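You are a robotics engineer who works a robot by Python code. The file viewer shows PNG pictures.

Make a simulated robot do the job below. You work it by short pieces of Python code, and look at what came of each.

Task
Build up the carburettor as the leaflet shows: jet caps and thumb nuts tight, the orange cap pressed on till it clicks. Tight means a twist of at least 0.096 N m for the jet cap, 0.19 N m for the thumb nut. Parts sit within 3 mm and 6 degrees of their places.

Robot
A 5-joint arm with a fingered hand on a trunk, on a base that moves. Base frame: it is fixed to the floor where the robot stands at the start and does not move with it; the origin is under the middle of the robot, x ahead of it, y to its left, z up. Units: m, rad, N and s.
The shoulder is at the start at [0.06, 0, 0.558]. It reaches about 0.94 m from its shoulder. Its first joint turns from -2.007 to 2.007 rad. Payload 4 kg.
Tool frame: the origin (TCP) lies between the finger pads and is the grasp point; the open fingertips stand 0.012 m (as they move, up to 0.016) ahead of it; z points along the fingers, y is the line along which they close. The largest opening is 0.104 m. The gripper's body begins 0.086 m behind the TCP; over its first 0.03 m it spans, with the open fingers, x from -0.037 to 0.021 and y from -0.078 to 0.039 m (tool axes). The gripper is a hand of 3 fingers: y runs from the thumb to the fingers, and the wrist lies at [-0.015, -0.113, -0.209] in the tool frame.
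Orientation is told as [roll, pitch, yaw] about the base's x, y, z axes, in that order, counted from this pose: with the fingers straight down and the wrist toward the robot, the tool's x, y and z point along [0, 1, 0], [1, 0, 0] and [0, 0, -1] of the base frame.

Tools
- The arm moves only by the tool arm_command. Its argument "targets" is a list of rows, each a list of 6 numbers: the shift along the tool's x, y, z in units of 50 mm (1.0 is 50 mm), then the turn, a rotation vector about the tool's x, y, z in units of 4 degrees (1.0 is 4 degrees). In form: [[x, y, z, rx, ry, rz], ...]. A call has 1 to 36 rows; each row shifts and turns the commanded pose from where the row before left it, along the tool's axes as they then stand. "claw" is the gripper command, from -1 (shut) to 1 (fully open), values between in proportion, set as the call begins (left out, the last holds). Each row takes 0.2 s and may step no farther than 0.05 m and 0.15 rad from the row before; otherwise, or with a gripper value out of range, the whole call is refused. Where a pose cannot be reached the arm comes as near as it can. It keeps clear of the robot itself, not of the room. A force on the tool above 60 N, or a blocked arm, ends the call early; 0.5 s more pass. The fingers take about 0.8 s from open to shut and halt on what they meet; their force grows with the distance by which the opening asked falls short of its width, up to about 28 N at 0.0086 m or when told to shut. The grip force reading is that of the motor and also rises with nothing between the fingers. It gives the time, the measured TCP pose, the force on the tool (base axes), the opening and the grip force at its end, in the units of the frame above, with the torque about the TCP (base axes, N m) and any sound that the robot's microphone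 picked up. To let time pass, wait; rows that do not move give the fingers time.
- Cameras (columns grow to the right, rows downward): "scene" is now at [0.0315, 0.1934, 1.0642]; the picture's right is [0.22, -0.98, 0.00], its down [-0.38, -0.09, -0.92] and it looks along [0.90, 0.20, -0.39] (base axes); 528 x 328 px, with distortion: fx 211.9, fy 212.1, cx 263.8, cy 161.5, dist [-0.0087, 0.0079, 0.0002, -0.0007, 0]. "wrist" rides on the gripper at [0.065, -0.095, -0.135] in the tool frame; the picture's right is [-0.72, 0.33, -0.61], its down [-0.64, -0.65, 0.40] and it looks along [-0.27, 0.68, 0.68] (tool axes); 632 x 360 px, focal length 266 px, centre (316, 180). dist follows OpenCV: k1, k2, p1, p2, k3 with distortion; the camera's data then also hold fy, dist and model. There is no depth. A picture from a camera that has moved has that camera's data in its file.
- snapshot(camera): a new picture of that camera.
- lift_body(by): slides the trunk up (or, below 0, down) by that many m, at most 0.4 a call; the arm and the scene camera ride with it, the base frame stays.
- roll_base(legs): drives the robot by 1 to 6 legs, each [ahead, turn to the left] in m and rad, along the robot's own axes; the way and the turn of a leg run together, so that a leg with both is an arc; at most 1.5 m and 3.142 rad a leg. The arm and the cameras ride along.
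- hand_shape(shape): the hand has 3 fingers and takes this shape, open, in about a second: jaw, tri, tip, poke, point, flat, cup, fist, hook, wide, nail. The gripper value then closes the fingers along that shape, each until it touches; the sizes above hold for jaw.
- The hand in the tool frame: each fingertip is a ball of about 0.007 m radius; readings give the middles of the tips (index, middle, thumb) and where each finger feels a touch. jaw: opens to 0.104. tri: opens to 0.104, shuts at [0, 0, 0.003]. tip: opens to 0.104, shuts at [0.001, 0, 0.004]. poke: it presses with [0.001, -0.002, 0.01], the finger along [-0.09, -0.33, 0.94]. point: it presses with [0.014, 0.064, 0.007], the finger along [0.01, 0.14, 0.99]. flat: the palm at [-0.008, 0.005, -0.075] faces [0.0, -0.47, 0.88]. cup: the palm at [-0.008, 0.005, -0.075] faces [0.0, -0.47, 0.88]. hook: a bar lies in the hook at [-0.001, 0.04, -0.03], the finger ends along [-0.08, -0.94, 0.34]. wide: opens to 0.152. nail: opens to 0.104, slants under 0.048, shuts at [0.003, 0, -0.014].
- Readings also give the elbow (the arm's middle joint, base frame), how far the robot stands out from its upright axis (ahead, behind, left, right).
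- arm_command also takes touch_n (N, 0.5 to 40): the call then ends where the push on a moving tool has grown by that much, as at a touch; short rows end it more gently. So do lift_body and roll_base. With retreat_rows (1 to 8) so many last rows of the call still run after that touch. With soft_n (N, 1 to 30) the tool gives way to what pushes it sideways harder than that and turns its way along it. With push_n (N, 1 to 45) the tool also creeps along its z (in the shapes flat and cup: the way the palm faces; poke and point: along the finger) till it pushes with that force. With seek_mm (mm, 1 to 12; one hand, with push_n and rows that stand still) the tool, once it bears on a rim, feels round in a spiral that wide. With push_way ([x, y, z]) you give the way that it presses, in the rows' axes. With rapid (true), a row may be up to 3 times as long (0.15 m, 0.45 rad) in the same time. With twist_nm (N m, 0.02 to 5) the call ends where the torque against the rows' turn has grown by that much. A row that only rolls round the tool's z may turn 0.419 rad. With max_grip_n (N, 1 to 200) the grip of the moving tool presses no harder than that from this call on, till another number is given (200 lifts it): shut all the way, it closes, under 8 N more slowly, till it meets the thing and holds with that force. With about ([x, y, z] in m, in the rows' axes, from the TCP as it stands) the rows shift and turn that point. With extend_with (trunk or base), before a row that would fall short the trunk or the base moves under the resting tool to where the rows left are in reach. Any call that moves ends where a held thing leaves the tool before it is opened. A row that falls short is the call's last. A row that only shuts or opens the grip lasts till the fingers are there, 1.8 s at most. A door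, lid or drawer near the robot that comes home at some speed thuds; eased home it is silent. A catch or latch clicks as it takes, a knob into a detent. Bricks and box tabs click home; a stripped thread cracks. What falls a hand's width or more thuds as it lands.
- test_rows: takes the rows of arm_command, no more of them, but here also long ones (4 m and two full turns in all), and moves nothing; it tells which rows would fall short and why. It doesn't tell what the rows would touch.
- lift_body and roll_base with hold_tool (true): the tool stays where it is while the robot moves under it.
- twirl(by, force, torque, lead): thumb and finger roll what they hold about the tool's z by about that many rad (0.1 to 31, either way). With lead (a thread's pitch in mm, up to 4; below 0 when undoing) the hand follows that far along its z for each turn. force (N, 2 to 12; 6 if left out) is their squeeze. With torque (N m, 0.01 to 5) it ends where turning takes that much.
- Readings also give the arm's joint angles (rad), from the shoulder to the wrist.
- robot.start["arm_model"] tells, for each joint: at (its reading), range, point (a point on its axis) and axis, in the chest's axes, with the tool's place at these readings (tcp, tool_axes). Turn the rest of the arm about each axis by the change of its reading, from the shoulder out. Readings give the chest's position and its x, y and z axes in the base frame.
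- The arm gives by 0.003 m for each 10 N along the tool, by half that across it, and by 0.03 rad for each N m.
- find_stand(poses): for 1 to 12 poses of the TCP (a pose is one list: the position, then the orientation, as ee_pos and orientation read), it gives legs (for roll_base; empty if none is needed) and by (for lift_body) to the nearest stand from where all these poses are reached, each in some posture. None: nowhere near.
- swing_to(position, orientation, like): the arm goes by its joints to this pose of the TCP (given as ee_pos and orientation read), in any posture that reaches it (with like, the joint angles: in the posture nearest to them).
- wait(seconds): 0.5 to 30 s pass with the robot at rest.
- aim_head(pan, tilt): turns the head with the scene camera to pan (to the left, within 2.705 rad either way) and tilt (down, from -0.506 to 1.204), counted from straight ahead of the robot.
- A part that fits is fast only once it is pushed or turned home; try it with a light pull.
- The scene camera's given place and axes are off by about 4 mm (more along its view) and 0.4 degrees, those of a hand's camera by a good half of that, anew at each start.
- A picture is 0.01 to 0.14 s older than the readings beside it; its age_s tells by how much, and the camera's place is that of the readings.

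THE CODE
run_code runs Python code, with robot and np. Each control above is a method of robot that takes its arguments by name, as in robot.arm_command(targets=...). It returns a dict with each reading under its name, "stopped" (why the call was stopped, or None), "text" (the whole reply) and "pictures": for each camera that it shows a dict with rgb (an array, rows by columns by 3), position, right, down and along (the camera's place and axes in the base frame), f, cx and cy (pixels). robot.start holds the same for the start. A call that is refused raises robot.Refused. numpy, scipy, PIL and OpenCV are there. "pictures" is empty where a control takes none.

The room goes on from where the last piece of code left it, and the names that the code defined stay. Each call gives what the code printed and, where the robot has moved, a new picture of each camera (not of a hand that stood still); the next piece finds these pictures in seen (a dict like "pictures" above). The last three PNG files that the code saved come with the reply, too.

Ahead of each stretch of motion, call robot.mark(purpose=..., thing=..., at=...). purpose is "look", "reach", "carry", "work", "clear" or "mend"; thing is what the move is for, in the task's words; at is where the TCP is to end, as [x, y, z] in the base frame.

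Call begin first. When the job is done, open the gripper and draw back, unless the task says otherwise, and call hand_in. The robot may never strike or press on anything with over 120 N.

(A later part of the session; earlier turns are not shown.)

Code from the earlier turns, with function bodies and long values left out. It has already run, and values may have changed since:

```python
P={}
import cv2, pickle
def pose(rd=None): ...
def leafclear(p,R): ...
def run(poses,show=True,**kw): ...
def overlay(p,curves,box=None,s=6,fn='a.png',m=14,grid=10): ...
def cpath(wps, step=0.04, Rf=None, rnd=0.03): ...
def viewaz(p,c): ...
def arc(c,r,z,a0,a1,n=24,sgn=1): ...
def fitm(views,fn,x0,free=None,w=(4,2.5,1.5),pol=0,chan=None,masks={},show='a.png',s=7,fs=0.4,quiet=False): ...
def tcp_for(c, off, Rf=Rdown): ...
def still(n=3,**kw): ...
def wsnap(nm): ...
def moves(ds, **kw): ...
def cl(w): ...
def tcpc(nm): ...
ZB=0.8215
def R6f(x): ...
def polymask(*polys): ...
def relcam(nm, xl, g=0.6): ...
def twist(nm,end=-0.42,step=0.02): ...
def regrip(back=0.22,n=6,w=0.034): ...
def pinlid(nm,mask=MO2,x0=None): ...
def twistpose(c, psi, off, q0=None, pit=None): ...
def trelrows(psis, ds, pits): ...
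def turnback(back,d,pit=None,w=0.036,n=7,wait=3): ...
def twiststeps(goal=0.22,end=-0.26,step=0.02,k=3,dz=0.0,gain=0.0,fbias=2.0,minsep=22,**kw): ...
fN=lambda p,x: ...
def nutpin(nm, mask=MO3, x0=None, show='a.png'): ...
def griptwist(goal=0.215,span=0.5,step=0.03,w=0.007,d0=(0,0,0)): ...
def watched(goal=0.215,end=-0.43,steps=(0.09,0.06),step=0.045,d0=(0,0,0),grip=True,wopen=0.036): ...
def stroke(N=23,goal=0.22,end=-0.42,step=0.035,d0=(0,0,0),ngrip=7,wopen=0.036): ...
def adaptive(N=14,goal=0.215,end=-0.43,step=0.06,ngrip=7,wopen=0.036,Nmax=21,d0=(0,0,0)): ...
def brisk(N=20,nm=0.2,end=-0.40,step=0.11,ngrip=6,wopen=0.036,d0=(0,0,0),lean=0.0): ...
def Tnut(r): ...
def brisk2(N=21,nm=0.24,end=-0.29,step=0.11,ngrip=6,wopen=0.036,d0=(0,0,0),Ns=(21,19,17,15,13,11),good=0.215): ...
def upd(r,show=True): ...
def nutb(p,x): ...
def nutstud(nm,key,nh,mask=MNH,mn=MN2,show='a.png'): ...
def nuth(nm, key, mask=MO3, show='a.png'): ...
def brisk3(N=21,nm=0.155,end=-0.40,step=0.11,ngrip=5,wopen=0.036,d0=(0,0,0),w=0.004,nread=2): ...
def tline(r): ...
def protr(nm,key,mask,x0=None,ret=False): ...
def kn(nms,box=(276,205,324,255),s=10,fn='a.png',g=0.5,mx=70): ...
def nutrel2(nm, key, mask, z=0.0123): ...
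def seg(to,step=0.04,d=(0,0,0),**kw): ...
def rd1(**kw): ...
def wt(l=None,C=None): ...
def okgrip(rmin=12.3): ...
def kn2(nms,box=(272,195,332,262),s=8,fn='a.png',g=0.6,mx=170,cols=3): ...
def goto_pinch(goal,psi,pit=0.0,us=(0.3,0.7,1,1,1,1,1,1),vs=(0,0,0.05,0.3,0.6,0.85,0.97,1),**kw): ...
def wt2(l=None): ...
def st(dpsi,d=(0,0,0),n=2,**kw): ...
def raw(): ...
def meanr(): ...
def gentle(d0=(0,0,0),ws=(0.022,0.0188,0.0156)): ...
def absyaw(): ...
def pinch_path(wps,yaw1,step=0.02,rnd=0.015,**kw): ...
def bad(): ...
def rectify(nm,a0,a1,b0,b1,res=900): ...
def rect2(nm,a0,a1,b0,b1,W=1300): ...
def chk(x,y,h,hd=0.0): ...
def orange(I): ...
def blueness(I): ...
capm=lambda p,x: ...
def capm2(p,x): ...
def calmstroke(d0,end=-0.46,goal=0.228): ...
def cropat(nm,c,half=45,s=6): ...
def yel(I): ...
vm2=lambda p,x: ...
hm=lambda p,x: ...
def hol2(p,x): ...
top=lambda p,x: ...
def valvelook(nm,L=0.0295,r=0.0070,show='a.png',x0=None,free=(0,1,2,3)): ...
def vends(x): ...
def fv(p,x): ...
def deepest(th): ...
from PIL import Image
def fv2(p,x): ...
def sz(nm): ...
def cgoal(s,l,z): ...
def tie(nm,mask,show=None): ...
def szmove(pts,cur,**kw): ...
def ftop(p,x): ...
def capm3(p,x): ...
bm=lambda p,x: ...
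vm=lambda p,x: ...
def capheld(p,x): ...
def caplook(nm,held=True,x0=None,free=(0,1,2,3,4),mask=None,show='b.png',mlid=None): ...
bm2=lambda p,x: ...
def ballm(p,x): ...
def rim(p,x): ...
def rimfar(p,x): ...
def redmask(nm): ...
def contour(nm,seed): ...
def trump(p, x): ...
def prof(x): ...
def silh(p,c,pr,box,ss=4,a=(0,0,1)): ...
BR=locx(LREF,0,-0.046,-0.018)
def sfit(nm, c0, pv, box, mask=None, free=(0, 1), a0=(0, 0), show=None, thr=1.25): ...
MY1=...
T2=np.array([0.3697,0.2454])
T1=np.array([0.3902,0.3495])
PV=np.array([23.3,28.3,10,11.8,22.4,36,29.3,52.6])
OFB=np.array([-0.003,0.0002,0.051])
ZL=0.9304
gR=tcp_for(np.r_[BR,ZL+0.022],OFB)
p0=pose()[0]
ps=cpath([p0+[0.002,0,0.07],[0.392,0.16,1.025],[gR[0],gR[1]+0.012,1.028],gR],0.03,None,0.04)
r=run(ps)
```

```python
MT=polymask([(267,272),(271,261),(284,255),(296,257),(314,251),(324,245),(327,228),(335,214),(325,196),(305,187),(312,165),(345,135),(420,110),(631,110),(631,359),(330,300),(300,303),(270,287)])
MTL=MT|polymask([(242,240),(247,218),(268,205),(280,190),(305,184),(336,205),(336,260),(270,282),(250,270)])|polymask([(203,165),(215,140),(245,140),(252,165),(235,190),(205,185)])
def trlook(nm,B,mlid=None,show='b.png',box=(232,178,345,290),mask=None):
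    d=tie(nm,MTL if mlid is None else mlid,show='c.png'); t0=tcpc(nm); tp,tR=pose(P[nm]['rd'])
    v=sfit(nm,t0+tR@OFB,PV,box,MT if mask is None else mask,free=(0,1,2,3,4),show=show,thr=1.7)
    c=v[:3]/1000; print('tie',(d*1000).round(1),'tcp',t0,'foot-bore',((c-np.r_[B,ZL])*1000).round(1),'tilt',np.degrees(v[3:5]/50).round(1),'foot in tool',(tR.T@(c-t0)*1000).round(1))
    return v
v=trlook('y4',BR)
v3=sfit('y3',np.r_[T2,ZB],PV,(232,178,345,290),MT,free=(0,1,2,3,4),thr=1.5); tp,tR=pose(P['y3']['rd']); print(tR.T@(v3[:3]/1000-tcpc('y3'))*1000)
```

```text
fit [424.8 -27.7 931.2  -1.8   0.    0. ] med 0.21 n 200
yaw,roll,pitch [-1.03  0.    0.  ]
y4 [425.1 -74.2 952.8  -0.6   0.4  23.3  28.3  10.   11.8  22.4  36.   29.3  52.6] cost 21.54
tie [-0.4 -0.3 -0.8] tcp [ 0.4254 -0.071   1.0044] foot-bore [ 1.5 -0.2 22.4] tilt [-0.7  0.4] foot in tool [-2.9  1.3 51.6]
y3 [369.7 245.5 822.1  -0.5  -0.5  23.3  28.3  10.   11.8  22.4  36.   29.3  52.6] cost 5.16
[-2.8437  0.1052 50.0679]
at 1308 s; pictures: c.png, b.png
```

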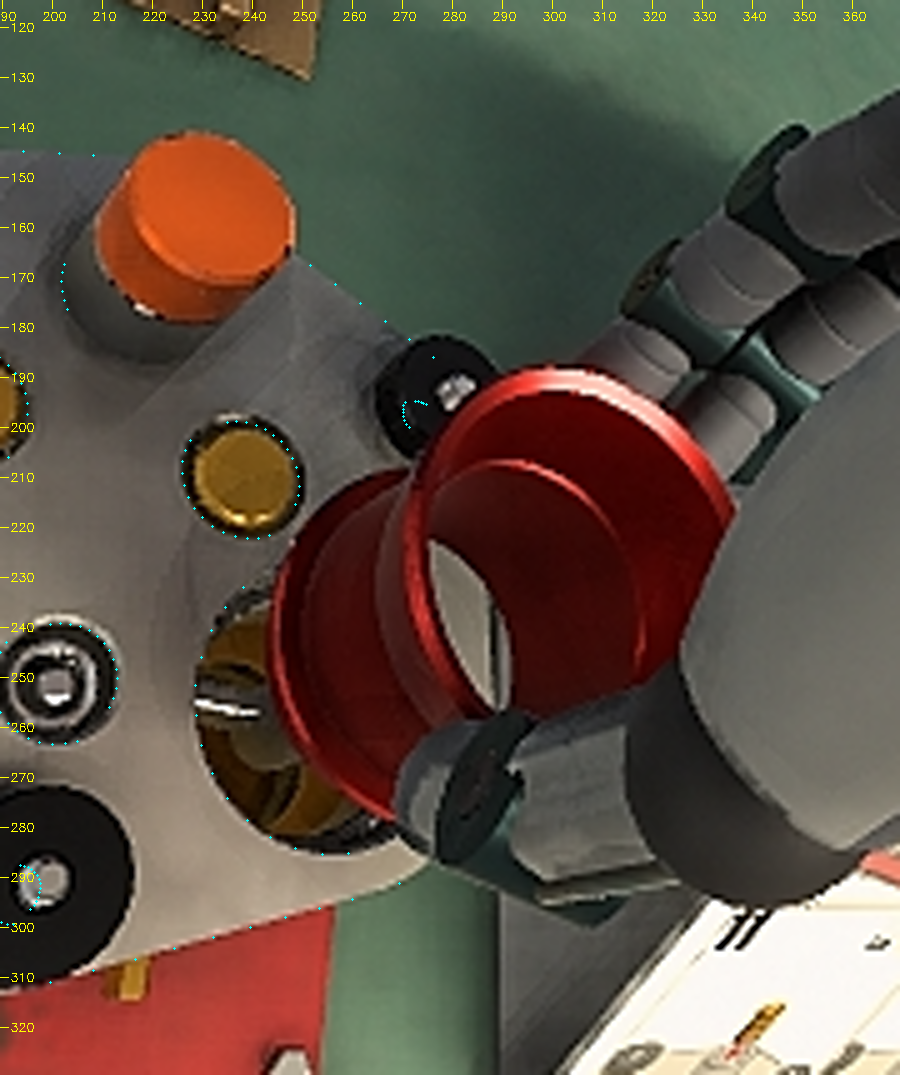

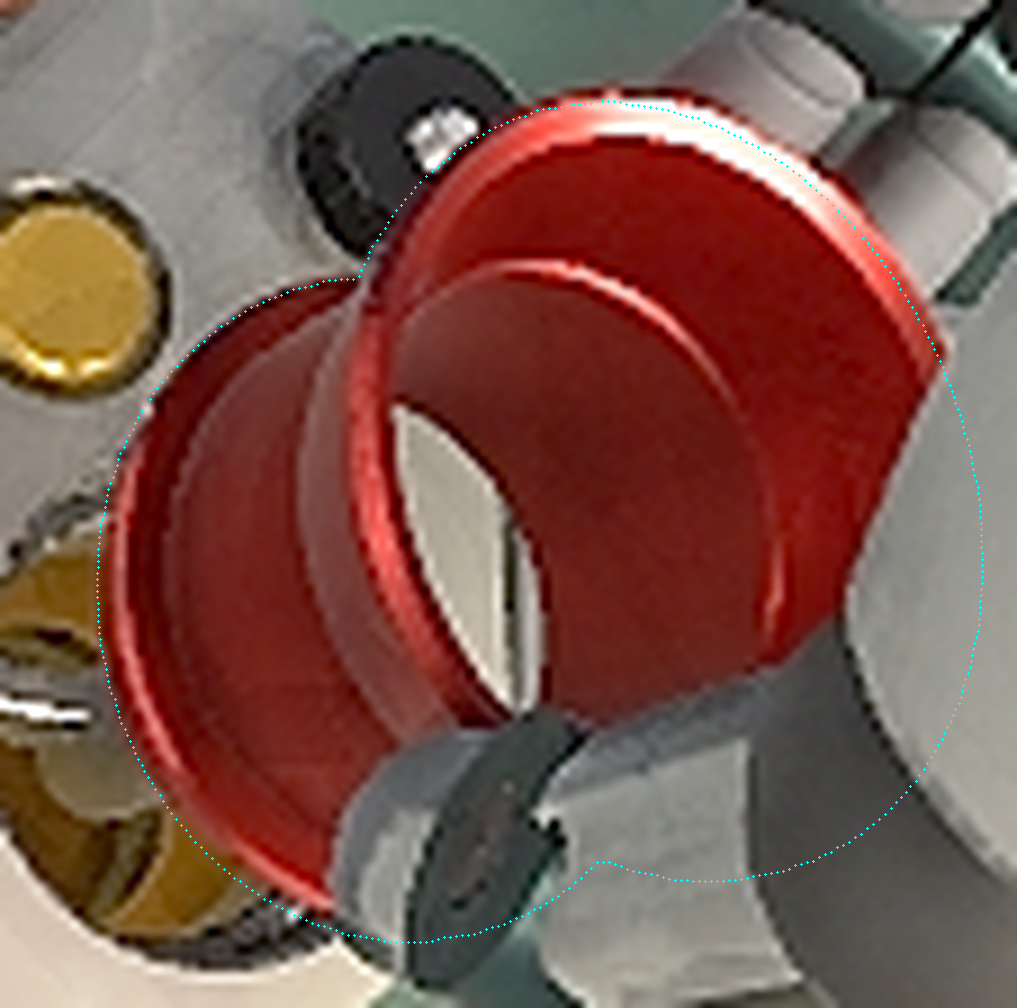

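```python
def trings(p,x):
    # foot centre, tilt (per 50 mm), mouth outer r, mouth inner r, flange r, inner foot r
    c=np.array(x[:3]); a=np.array([x[3],x[4],0.05]); a/=np.linalg.norm(a); v=p['position']-c; v-=(v@a)*a; e1=v/np.linalg.norm(v); e2=np.cross(a,e1)
    def ring(r,z,a0,a1,n):
        t=np.radians(np.linspace(a0,a1,n)); u=np.cos(t)[:,None]*e1+np.sin(t)[:,None]*e2; return c+z*a+r*u,c+z*a+(r+0.001)*u
    return [ring(x[5],0.052,100,260,36),ring(x[6],0.0526,110,250,30),ring(x[6]+0.0003,0.0526,-45,45,20),ring(x[7],0.0105,-85,85,40),ring(x[8],0.0,145,215,16)]
xc=fitm(['y2'],trings,np.r_[0.3693,0.2450,0.8215,0,0,0.0292,0.0268,0.0281,0.0205],free=[0,1,5,6,7,8],w=(3,2,1.2),masks={'y2':MY1},show='a.png',s=9)
x3=fitm(['y3'],trings,xc,free=[0,1,2,3,4],w=(3,2,1.2),masks={'y3':MT},show=None); tp,tR=pose(P['y3']['rd']); print(tR.T@(x3[:3]-tcpc('y3'))*1000)
def trlook(nm,B,mlid=None,show='b.png',mask=None,x0=None,free=(0,1,2,3,4)):
    d=tie(nm,MTL if mlid is None else mlid); t0=tcpc(nm); tp,tR=pose(P[nm]['rd'])
    x=fitm([nm],trings,np.r_[t0+tR@OFB if x0 is None else x0,0,0,xc[5:]],free=list(free),w=(3,2,1.2),masks={nm:MT if mask is None else mask},show=show,s=9)
    c=x[:3]; print('tie',(d*1000).round(1),'tcp',t0,'foot-bore',((c-np.r_[B,ZL])*1000).round(1),'tilt',np.degrees(x[3:5]/0.05).round(1),'foot in tool',(tR.T@(c-t0)*1000).round(1))
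    return x
OFB=np.array([-0.0028,0.0003,0.0503])
x=trlook('y4',BR)
```

```text
fit [366.9 245.5 821.5   0.    0.   30.4  26.2  26.3  22.5] med 0.23 n 85
fit [366.9 246.3 822.9  -0.2  -0.6  30.4  26.2  26.3  22.5] med 0.24 n 73
[-1.4159 -2.4316 49.2593]
fit [424.4 -28.  930.4  -1.8   0.    0. ] med 0.21 n 201
yaw,roll,pitch [-1.03  0.    0.  ]
fit [424.9 -73.  952.7  -0.2  -1.3  30.4  26.2  26.3  22.5] med 0.22 n 75
tie [-0.  0.  0.] tcp [ 0.4254 -0.071   1.0044] foot-bore [ 1.4  1.  22.3] tilt [-0.2 -1.5] foot in tool [-1.9  0.6 51.7]
at 1308 s; pictures: a.png, b.png
```

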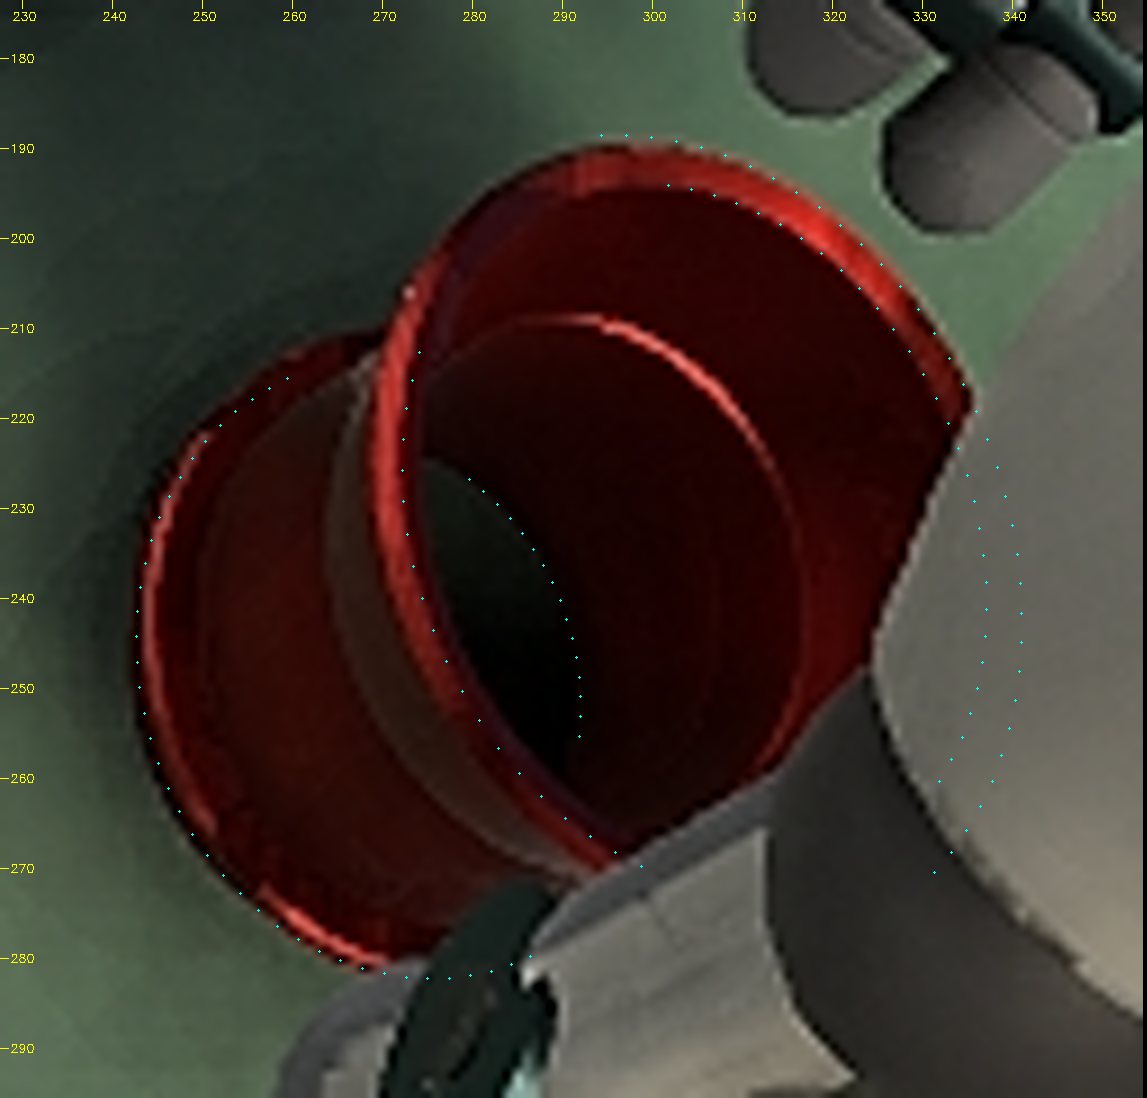

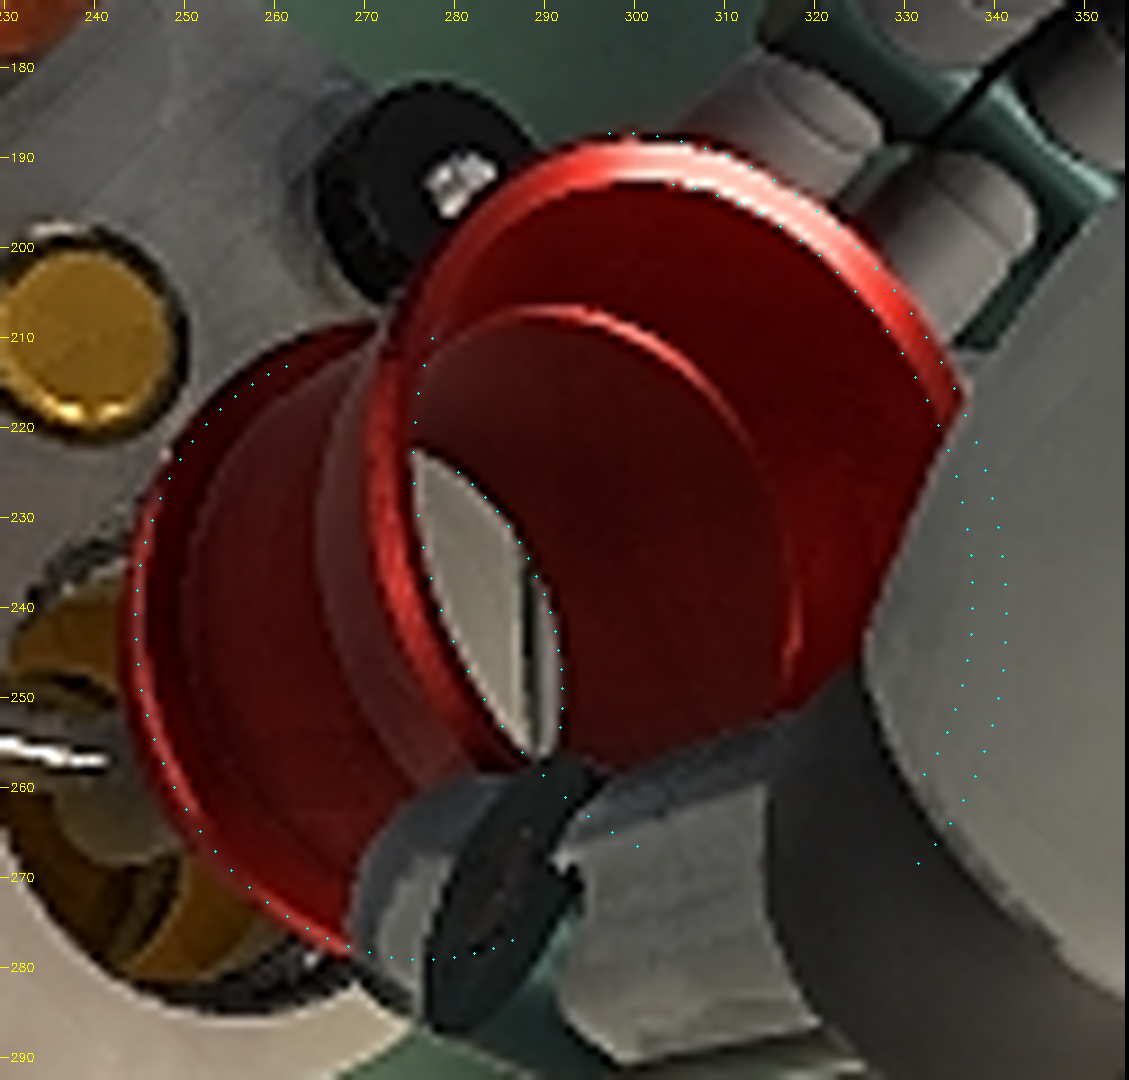

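```python
def chroma(nm):
    p=dict(P[nm]); I=p['rgb'].astype(float); R,G,B=I[...,0],I[...,1],I[...,2]
    c=np.clip((R-G)/(R+G+12)*0.5+0.35,0,1)*255; c=np.clip(c+0*B,0,255); p['rgb']=np.repeat(c[...,None],3,2).astype(np.uint8); P[nm+'C']=p; return nm+'C'
def trings(p,x):
    c=np.array(x[:3]); a=np.array([x[3],x[4],0.05]); a/=np.linalg.norm(a); v=p['position']-c; v-=(v@a)*a; e1=v/np.linalg.norm(v); e2=np.cross(a,e1)
    def ring(r,z,a0,a1,n):
        t=np.radians(np.linspace(a0,a1,n)); u=np.cos(t)[:,None]*e1+np.sin(t)[:,None]*e2; return c+z*a+r*u,c+z*a+(r+0.001)*u
    return [ring(x[5],0.052,185,300,36),ring(x[6],0.0526,-35,20,14),ring(x[7],0.0108,-88,50,40),ring(x[8],0.0,165,215,16)]
xc=fitm([chroma('y2')],trings,np.r_[0.3694,0.2450,0.8208,0,0,0.0292,0.0266,0.0283,0.0205],free=[5,6,7,8],w=(3,2,1.2),masks={'y2C':MY1},show='a.png',s=9)
def trlook(nm,B,mlid=None,show='b.png',mask=None,x0=None,free=(0,1,2,3,4),dotie=True):
    d=tie(nm,MTL if mlid is None else mlid) if dotie else np.zeros(3); t0=tcpc(nm); tp,tR=pose(P[nm]['rd'])
    x=fitm([chroma(nm)],trings,np.r_[t0+tR@OFB if x0 is None else x0,0,0,xc[5:]],free=list(free),w=(3,2,1.2),masks={nm+'C':MT if mask is None else mask},show=show,s=9)
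    c=x[:3]; print('tie',(d*1000).round(1),'tcp',t0,'foot-bore',((c-np.r_[B,ZL])*1000).round(1),'tilt',np.degrees(x[3:5]/0.05).round(1),'foot in tool',(tR.T@(c-t0)*1000).round(1))
    return x
x=trlook('y3',T2,dotie=False,show=None); x=trlook('y4',BR); x=trlook('y4',BR,free=(0,1,3,4),show=None)
```

```text
fit [369.4 245.  820.8   0.    0.   29.   26.9  28.7  20.5] med 0.19 n 101
fit [370.  245.8 821.4   0.1  -0.6  29.   26.9  28.7  20.5] med 0.22 n 94
tie [0. 0. 0.] tcp [0.3687 0.2482 0.8722] foot-bore [   0.3    0.4 -109. ] tilt [ 0.1 -0.7] foot in tool [-2.7  0.5 50.8]
fit [424.4 -28.  930.4  -1.8   0.    0. ] med 0.21 n 201
yaw,roll,pitch [-1.03  0.    0.  ]
fit [423.2 -73.  956.7   0.7   0.5  29.   26.9  28.7  20.5] med 0.24 n 86
tie [-0.  0.  0.] tcp [ 0.4254 -0.071   1.0044] foot-bore [-0.3  1.  26.3] tilt [0.8 0.5] foot in tool [-2.7 -0.9 47.7]
fit [424.4 -28.  930.4  -1.8   0.    0. ] med 0.21 n 201
yaw,roll,pitch [-1.03  0.    0.  ]
fit [425.3 -73.7 954.1  -0.   -0.   29.   26.9  28.7  20.5] med 0.22 n 86
tie [0. 0. 0.] tcp [ 0.4254 -0.071   1.0044] foot-bore [ 1.7  0.3 23.7] tilt [-0.  -0.1] foot in tool [-2.4  1.2 50.3]
at 1308 s; pictures: a.png, b.png
```

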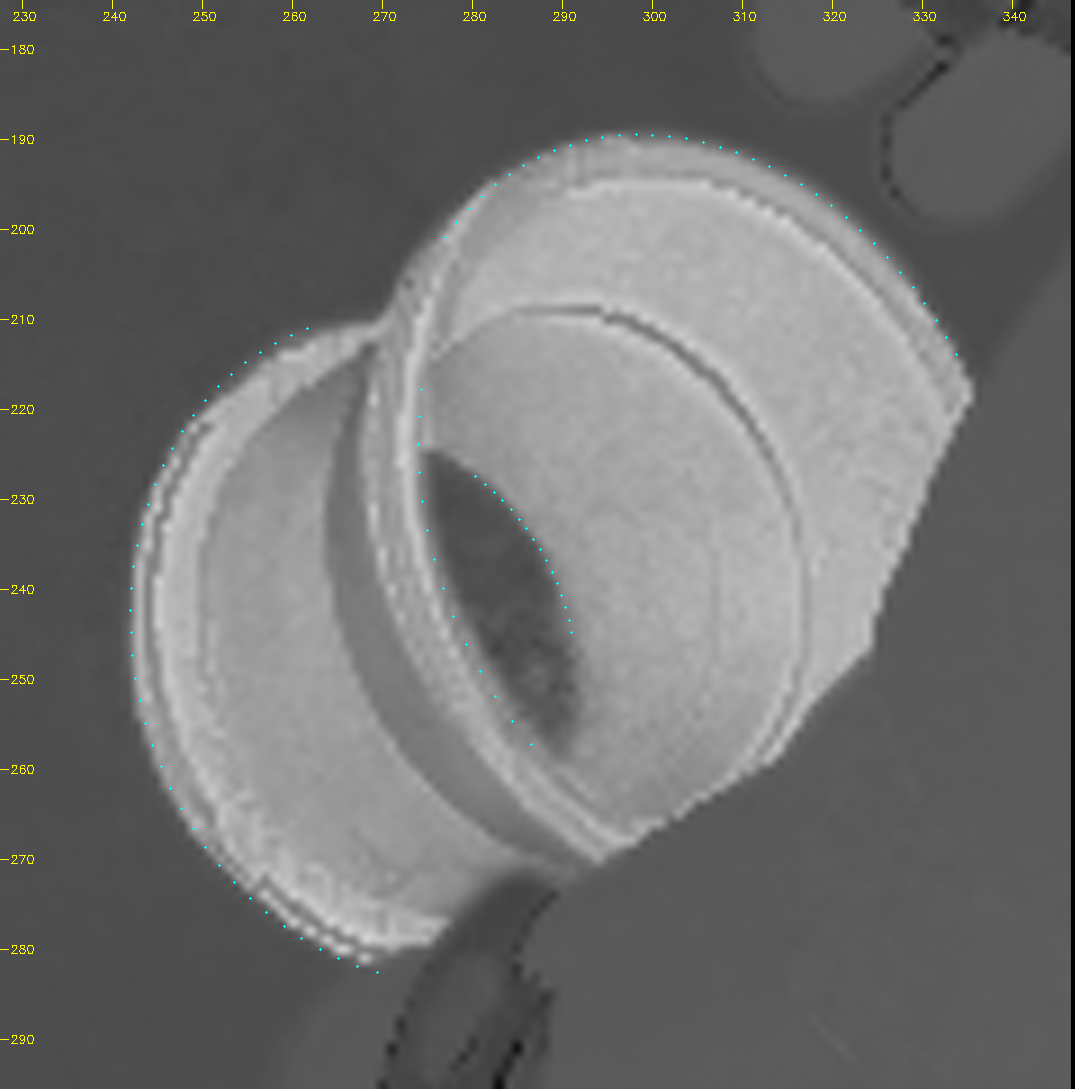

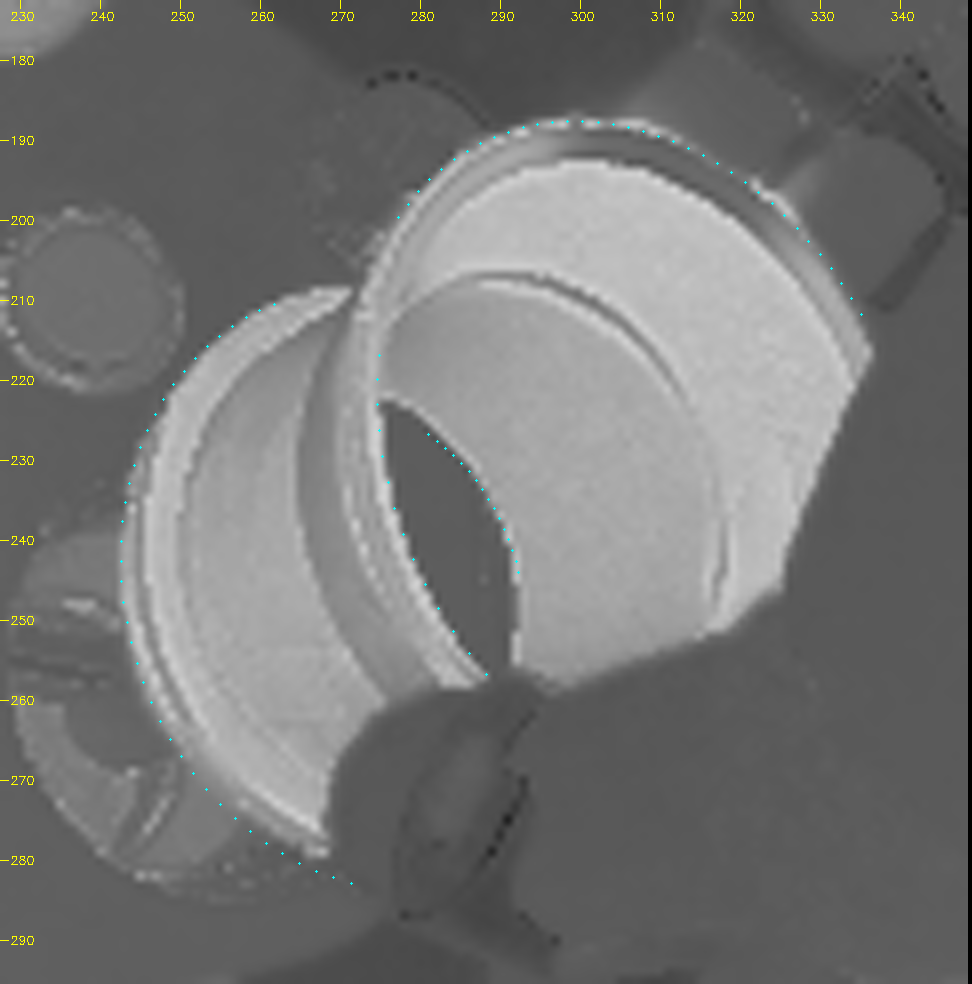

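```python
OFB=np.array([-0.0025,0.0007,0.0497])
moves([[-0.0007,-0.0003,-0.005],[-0.0005,-0.0001,-0.009],[0,0,-0.006]],touch_n=3)
wsnap('y5'); x=trlook('y5',BR,free=(0,1,3,4),show=None)
kn2(['y5'],box=(205,175,345,295),s=8,cols=1,mx=220,g=0.7)
```

```text
t 1309.4 pos [0.4242, -0.0716, 0.9857] ori [-0.004, 0.0, -0.456] F [-0.4, 0.7, -1.8] T [-0.03, 0.01, -0.02] w 0.0509 g 5.7 stop None
fit [424.4 -27.2 930.6  -1.8   0.    0. ] med 0.2 n 202
yaw,roll,pitch [-1.03  0.    0.  ]
fit [423.4 -74.6 936.    0.2   0.2  29.   26.9  28.7  20.5] med 0.28 n 85
tie [ 0.  -0.8 -0.2] tcp [ 0.4241 -0.072   0.9857] foot-bore [-0.2 -0.6  5.6] tilt [0.2 0.3] foot in tool [-2.5  0.5 49.7]
at 1309 s; pictures: scene, wrist, a.png
```

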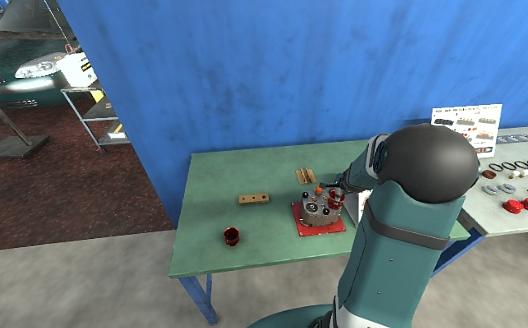

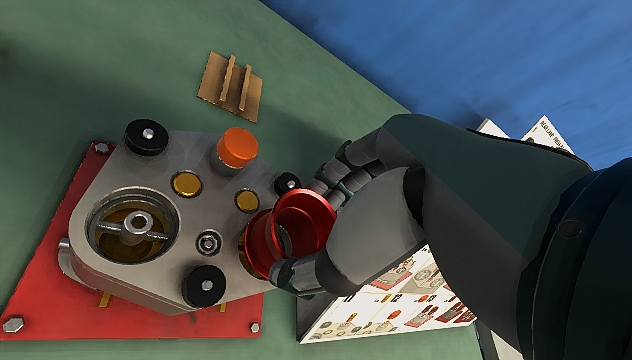

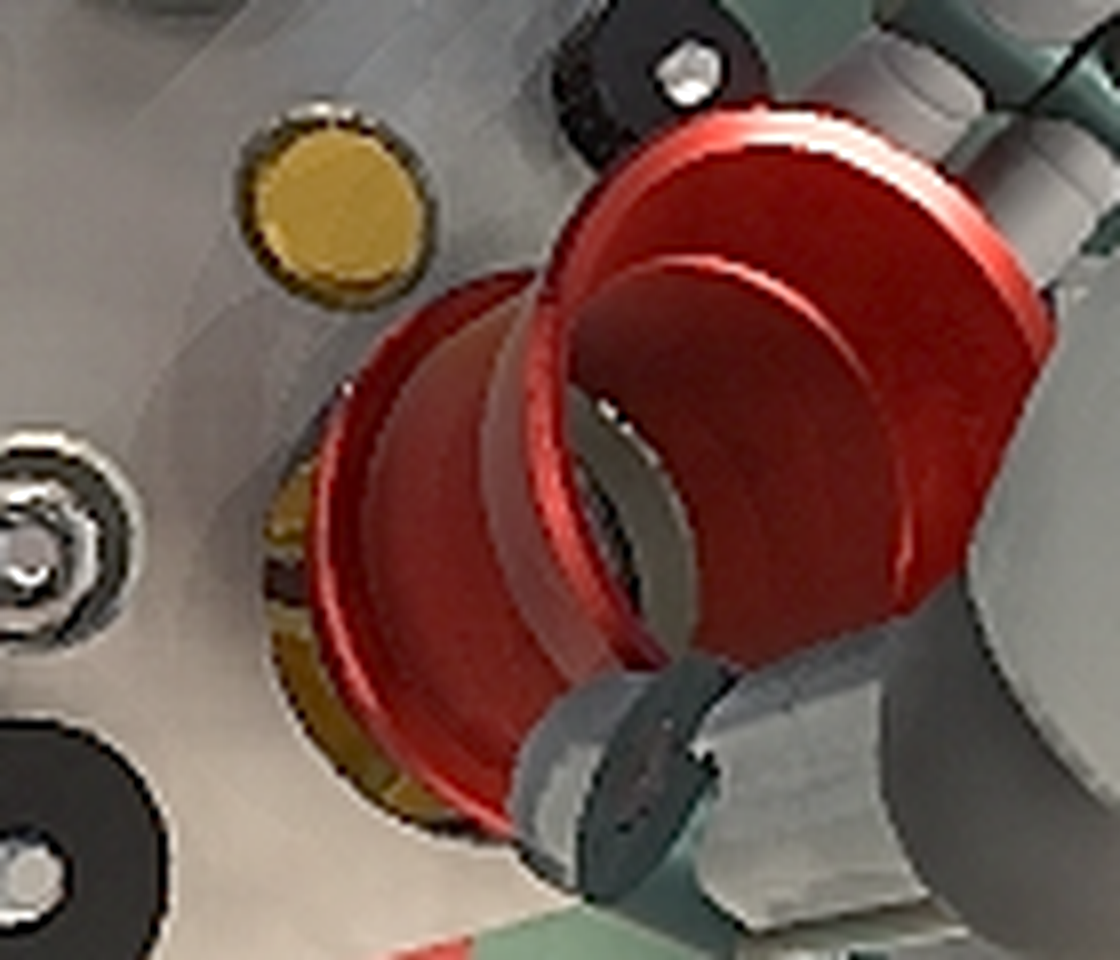

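```python
r=moves([[0.0001,0.0005,-0.002]]+[[0,0,-0.002]]*6+[[0,0,-0.0012]]*2,touch_n=3); print(r['fingertips'],r.get('touch'))
wsnap('y6'); x=trlook('y6',BR,free=(0,1,2,3,4),show='b.png'); x=trlook('y6',BR,free=(0,1,3,4),show=None)
kn2(['y6'],box=(205,175,345,295),s=8,cols=1,mx=220,g=0.7)
```

```text
t 1311.7 pos [0.4251, -0.0708, 0.9679] ori [-0.002, 0.0, -0.456] F [0.3, 0.2, 0.6] T [0.0, 0.0, -0.01] w 0.0449 g 0.8 stop None
[[0.0068, 0.0294, 0.0044], [-0.0109, 0.0293, 0.0033], [-0.0002, -0.0311, 0.0031]] [[0.0047, 0.0264, 0.0031], [-0.0094, 0.0279, 0.003], [0.0003, -0.0273, -0.0007]]
fit [425.  -27.1 930.8  -1.8   0.    0. ] med 0.28 n 202
yaw,roll,pitch [-1.03  0.    0.  ]
fit [424.1 -76.4 918.3   1.    0.7  29.   26.9  28.7  20.5] med 0.16 n 81
tie [-0.6 -0.9 -0.4] tcp [ 0.424  -0.0716  0.968 ] foot-bore [  0.5  -2.5 -12.1] tilt [1.1 0.9] foot in tool [-4.3  2.2 49.7]
fit [424.4 -28.  930.4  -1.8   0.    0. ] med 0.28 n 202
yaw,roll,pitch [-1.03  0.    0.  ]
fit [424.  -76.4 918.3   1.    0.7  29.   26.9  28.7  20.5] med 0.16 n 80
tie [-0.  0.  0.] tcp [ 0.424  -0.0716  0.968 ] foot-bore [  0.5  -2.4 -12.1] tilt [1.1 0.9] foot in tool [-4.3  2.2 49.7]
at 1312 s; pictures: scene, wrist, b.png, a.png
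```

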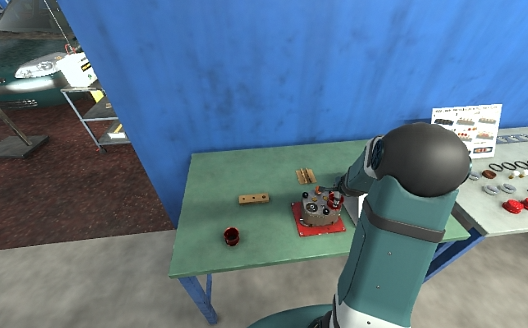

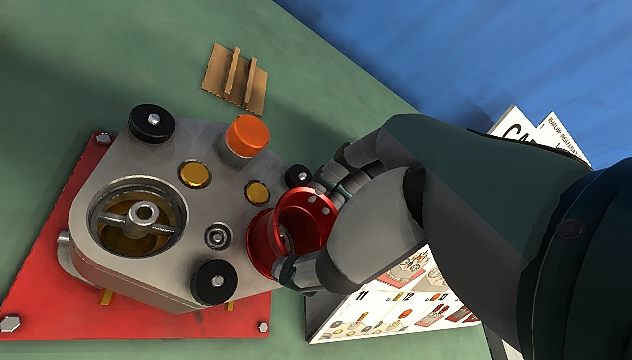

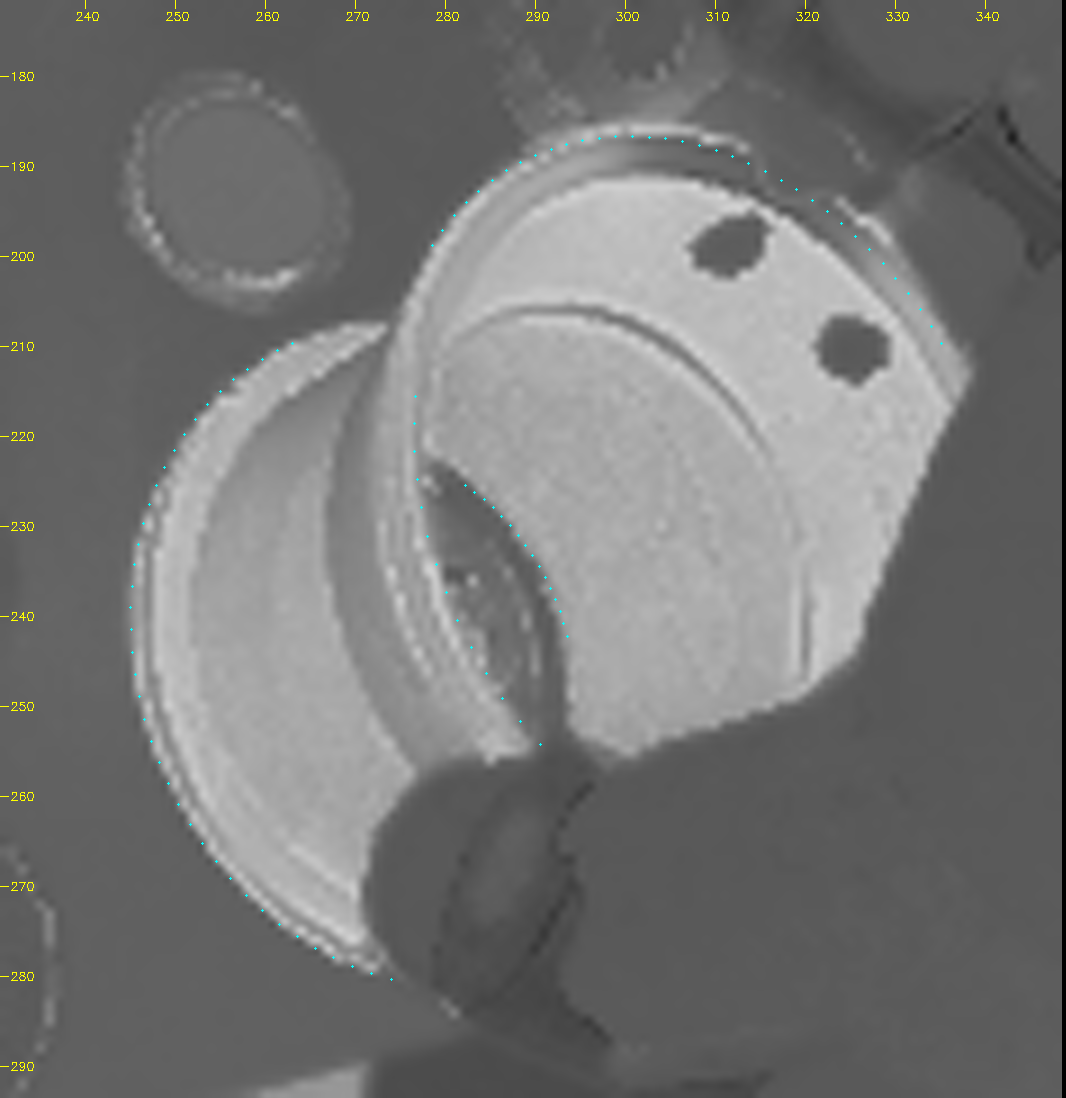

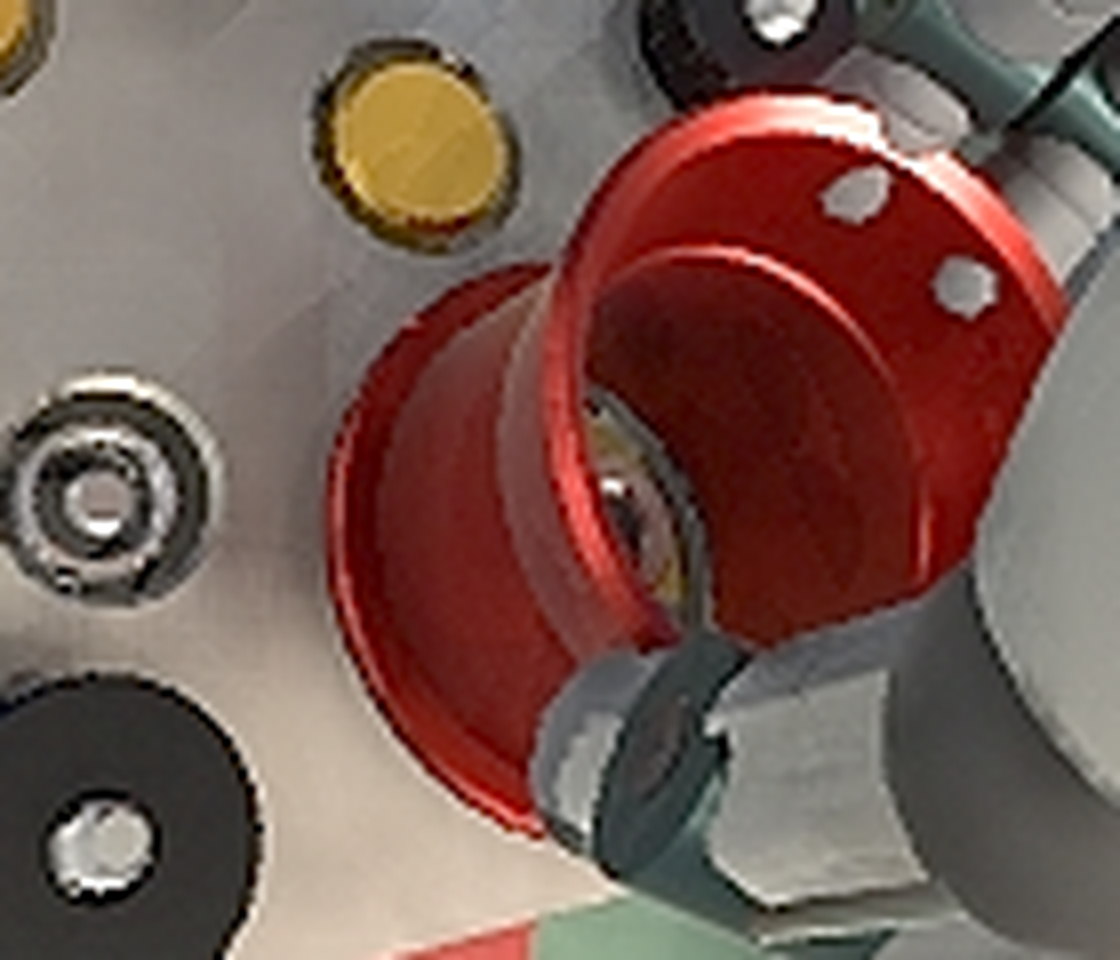

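```python
robot.mark(purpose='clear',thing='red trumpet',at=[0.4245,-0.069,1.012])
r=still(2,claw=cl(0.080))
moves([[0,0,0.007],[0,0.0005,0.015],[0,0.001,0.015],[0,0.001,0.007]])
wsnap('y7')
MT7=MY1|polymask([(222,245),(230,222),(250,212),(262,200),(300,200),(315,230),(310,270),(260,295),(228,280)])|polymask([(200,165),(212,142),(242,142),(248,165),(232,190),(202,188)])
x=trlook('y7',BR,mlid=MT7,mask=MY1,x0=np.r_[BR,ZL-0.010],show='b.png')
x=trlook('y7',BR,mlid=MT7,mask=MY1,x0=np.r_[BR,ZL-0.010],free=(0,1,3,4),show=None)
kn2(['y7'],box=(190,175,330,305),s=8,cols=1,mx=220,g=0.7)
```

```text
t 1313.0 pos [0.425, -0.0707, 0.9679] ori [-0.002, 0.0, -0.456] F [0.7, -0.1, -0.7] T [0.04, -0.05, -0.01] w 0.0798 g 0.2 stop None
t 1314.3 pos [0.4243, -0.0683, 1.0128] ori [-0.001, -0.001, -0.453] F [0.3, 0.6, 1.7] T [0.02, -0.02, 0.0] w 0.0798 g 0.0 stop None
fit [425.1 -28.5 931.8  -1.8   0.    0. ] med 0.21 n 187
yaw,roll,pitch [-1.03  0.    0.  ]
fit [424.  -76.5 917.9   1.2   0.8  29.   26.9  28.7  20.5] med 0.23 n 105
tie [-0.7  0.5 -1.4] tcp [ 0.424  -0.0684  1.0119] foot-bore [  0.4  -2.6 -12.5] tilt [1.4 0.9] foot in tool [-7.2  3.5 94. ]
fit [424.4 -28.  930.5  -1.8   0.    0. ] med 0.21 n 191
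yaw,roll,pitch [-1.03  0.    0.  ]
fit [423.2 -75.7 920.4   1.2   0.9  29.   26.9  28.7  20.5] med 0.36 n 106
tie [ 0.   0.  -0.1] tcp [ 0.424  -0.0684  1.0118] foot-bore [ -0.4  -1.8 -10. ] tilt [1.3 1.1] foot in tool [-6.9  2.3 91.4]
at 1314 s; pictures: scene, wrist, b.png, a.png
```

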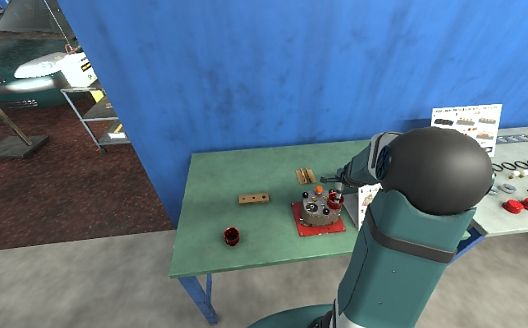

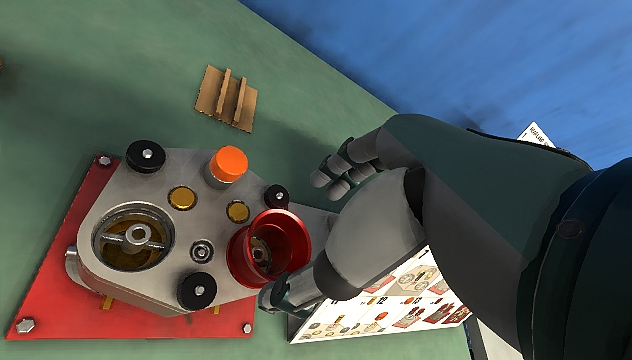

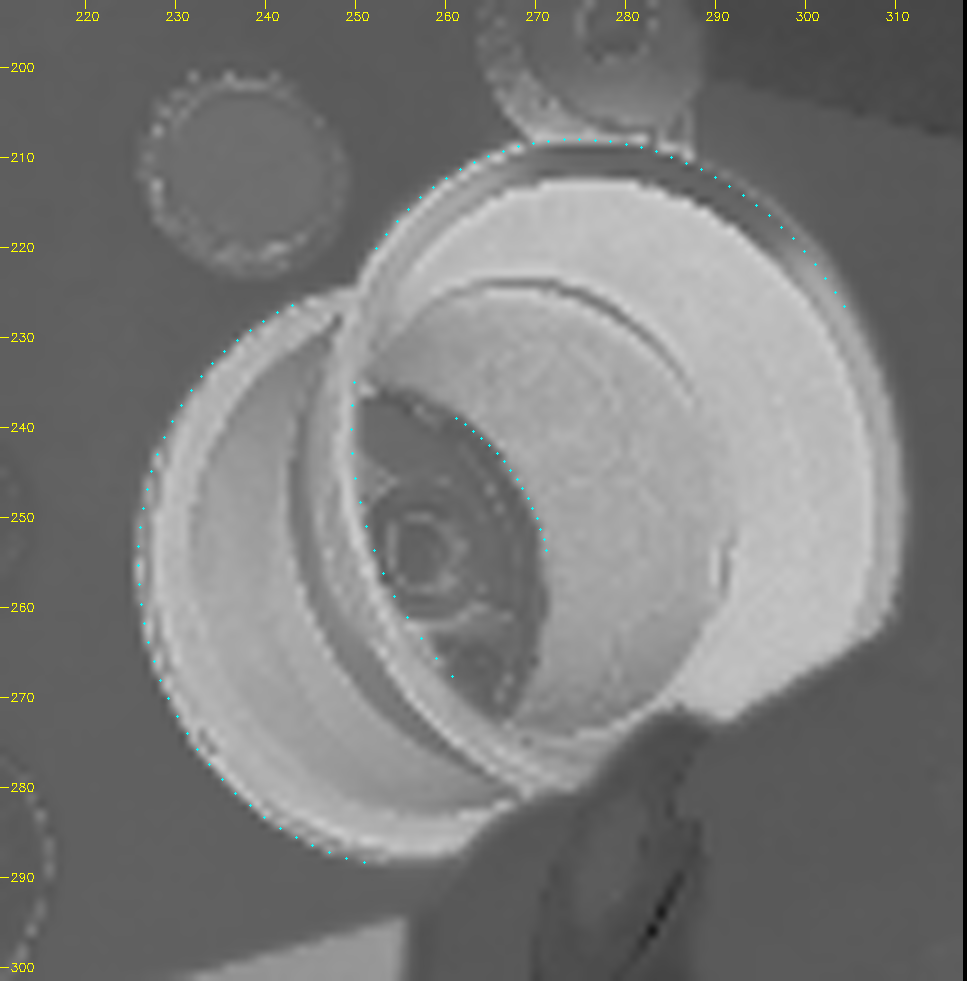

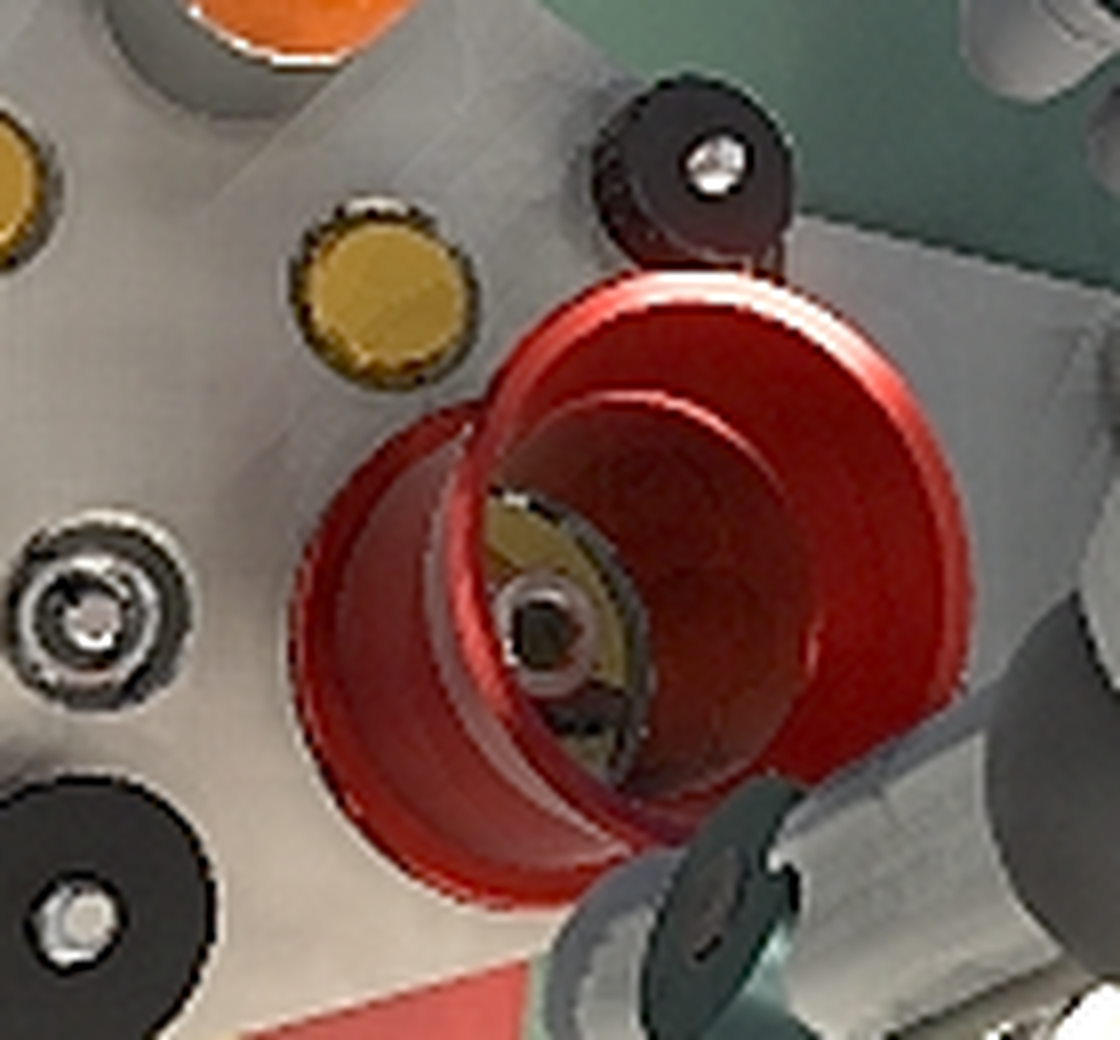

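```python
for z in (-0.012,-0.010,-0.008,-0.006):
    x=trlook('y7',BR,mask=MY1,x0=np.r_[BR+np.array([-0.32,0.4])*(z+0.008),ZL+z],free=(0,1),show=None,dotie=False)
ims=[]
for n,c in (('now_w',(0.3639,0.2406)),('lC3',(0.3661,0.2461))):
    p=P[n]; az,d=viewaz(p,c); Q=dict(p); Q['rgb']=(np.clip(p['rgb']/110.,0,1)**0.6*255).astype(np.uint8)
    cur=[arc(c,0.0283,ZB+z,az-80,az+80,16)[0] for z in (0.008,0.012)]+[arc(c,0.0233,ZB,az-60,az+60,14)[0]]
    ims.append(overlay(Q,cur,s=20,fn=None,m=6))
H=min(i.shape[0] for i in ims); Image.fromarray(np.hstack([i[:H] for i in ims])).save('a.png')
Q=dict(P['fA0']); Q['rgb']=(np.clip(Q['rgb']/110.,0,1)**0.6*255).astype(np.uint8); az,d=viewaz(Q,T1)
overlay(Q,[arc(T1+[-0.0004,-0.0014],0.0283,ZB+z,az-80,az+100,24)[0] for z in (0.008,0.012)],box=(0,120,110,195),s=12,fn='b.png')
```

```text
fit [424.5 -75.7 918.4   0.    0.   29.   26.9  28.7  20.5] med 0.23 n 102
tie [0. 0. 0.] tcp [ 0.424  -0.0684  1.0118] foot-bore [  1.   -1.7 -12. ] tilt [0. 0.] foot in tool [-6.2  3.6 93.4]
fit [423.8 -75.  920.4   0.    0.   29.   26.9  28.7  20.5] med 0.41 n 102
tie [0. 0. 0.] tcp [ 0.424  -0.0684  1.0118] foot-bore [  0.2  -1.  -10. ] tilt [0. 0.] foot in tool [-5.9  2.5 91.4]
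fit [422.6 -74.5 922.4   0.    0.   29.   26.9  28.7  20.5] med 0.41 n 85
tie [0. 0. 0.] tcp [ 0.424  -0.0684  1.0118] foot-bore [-0.9 -0.5 -8. ] tilt [0. 0.] foot in tool [-6.   1.3 89.4]
fit [421.6 -73.6 924.4   0.    0.   29.   26.9  28.7  20.5] med 0.35 n 79
tie [0. 0. 0.] tcp [ 0.424  -0.0684  1.0118] foot-bore [-1.9  0.4 -6. ] tilt [0. 0.] foot in tool [-5.7  0.1 87.4]
at 1314 s; pictures: a.png, b.png
```

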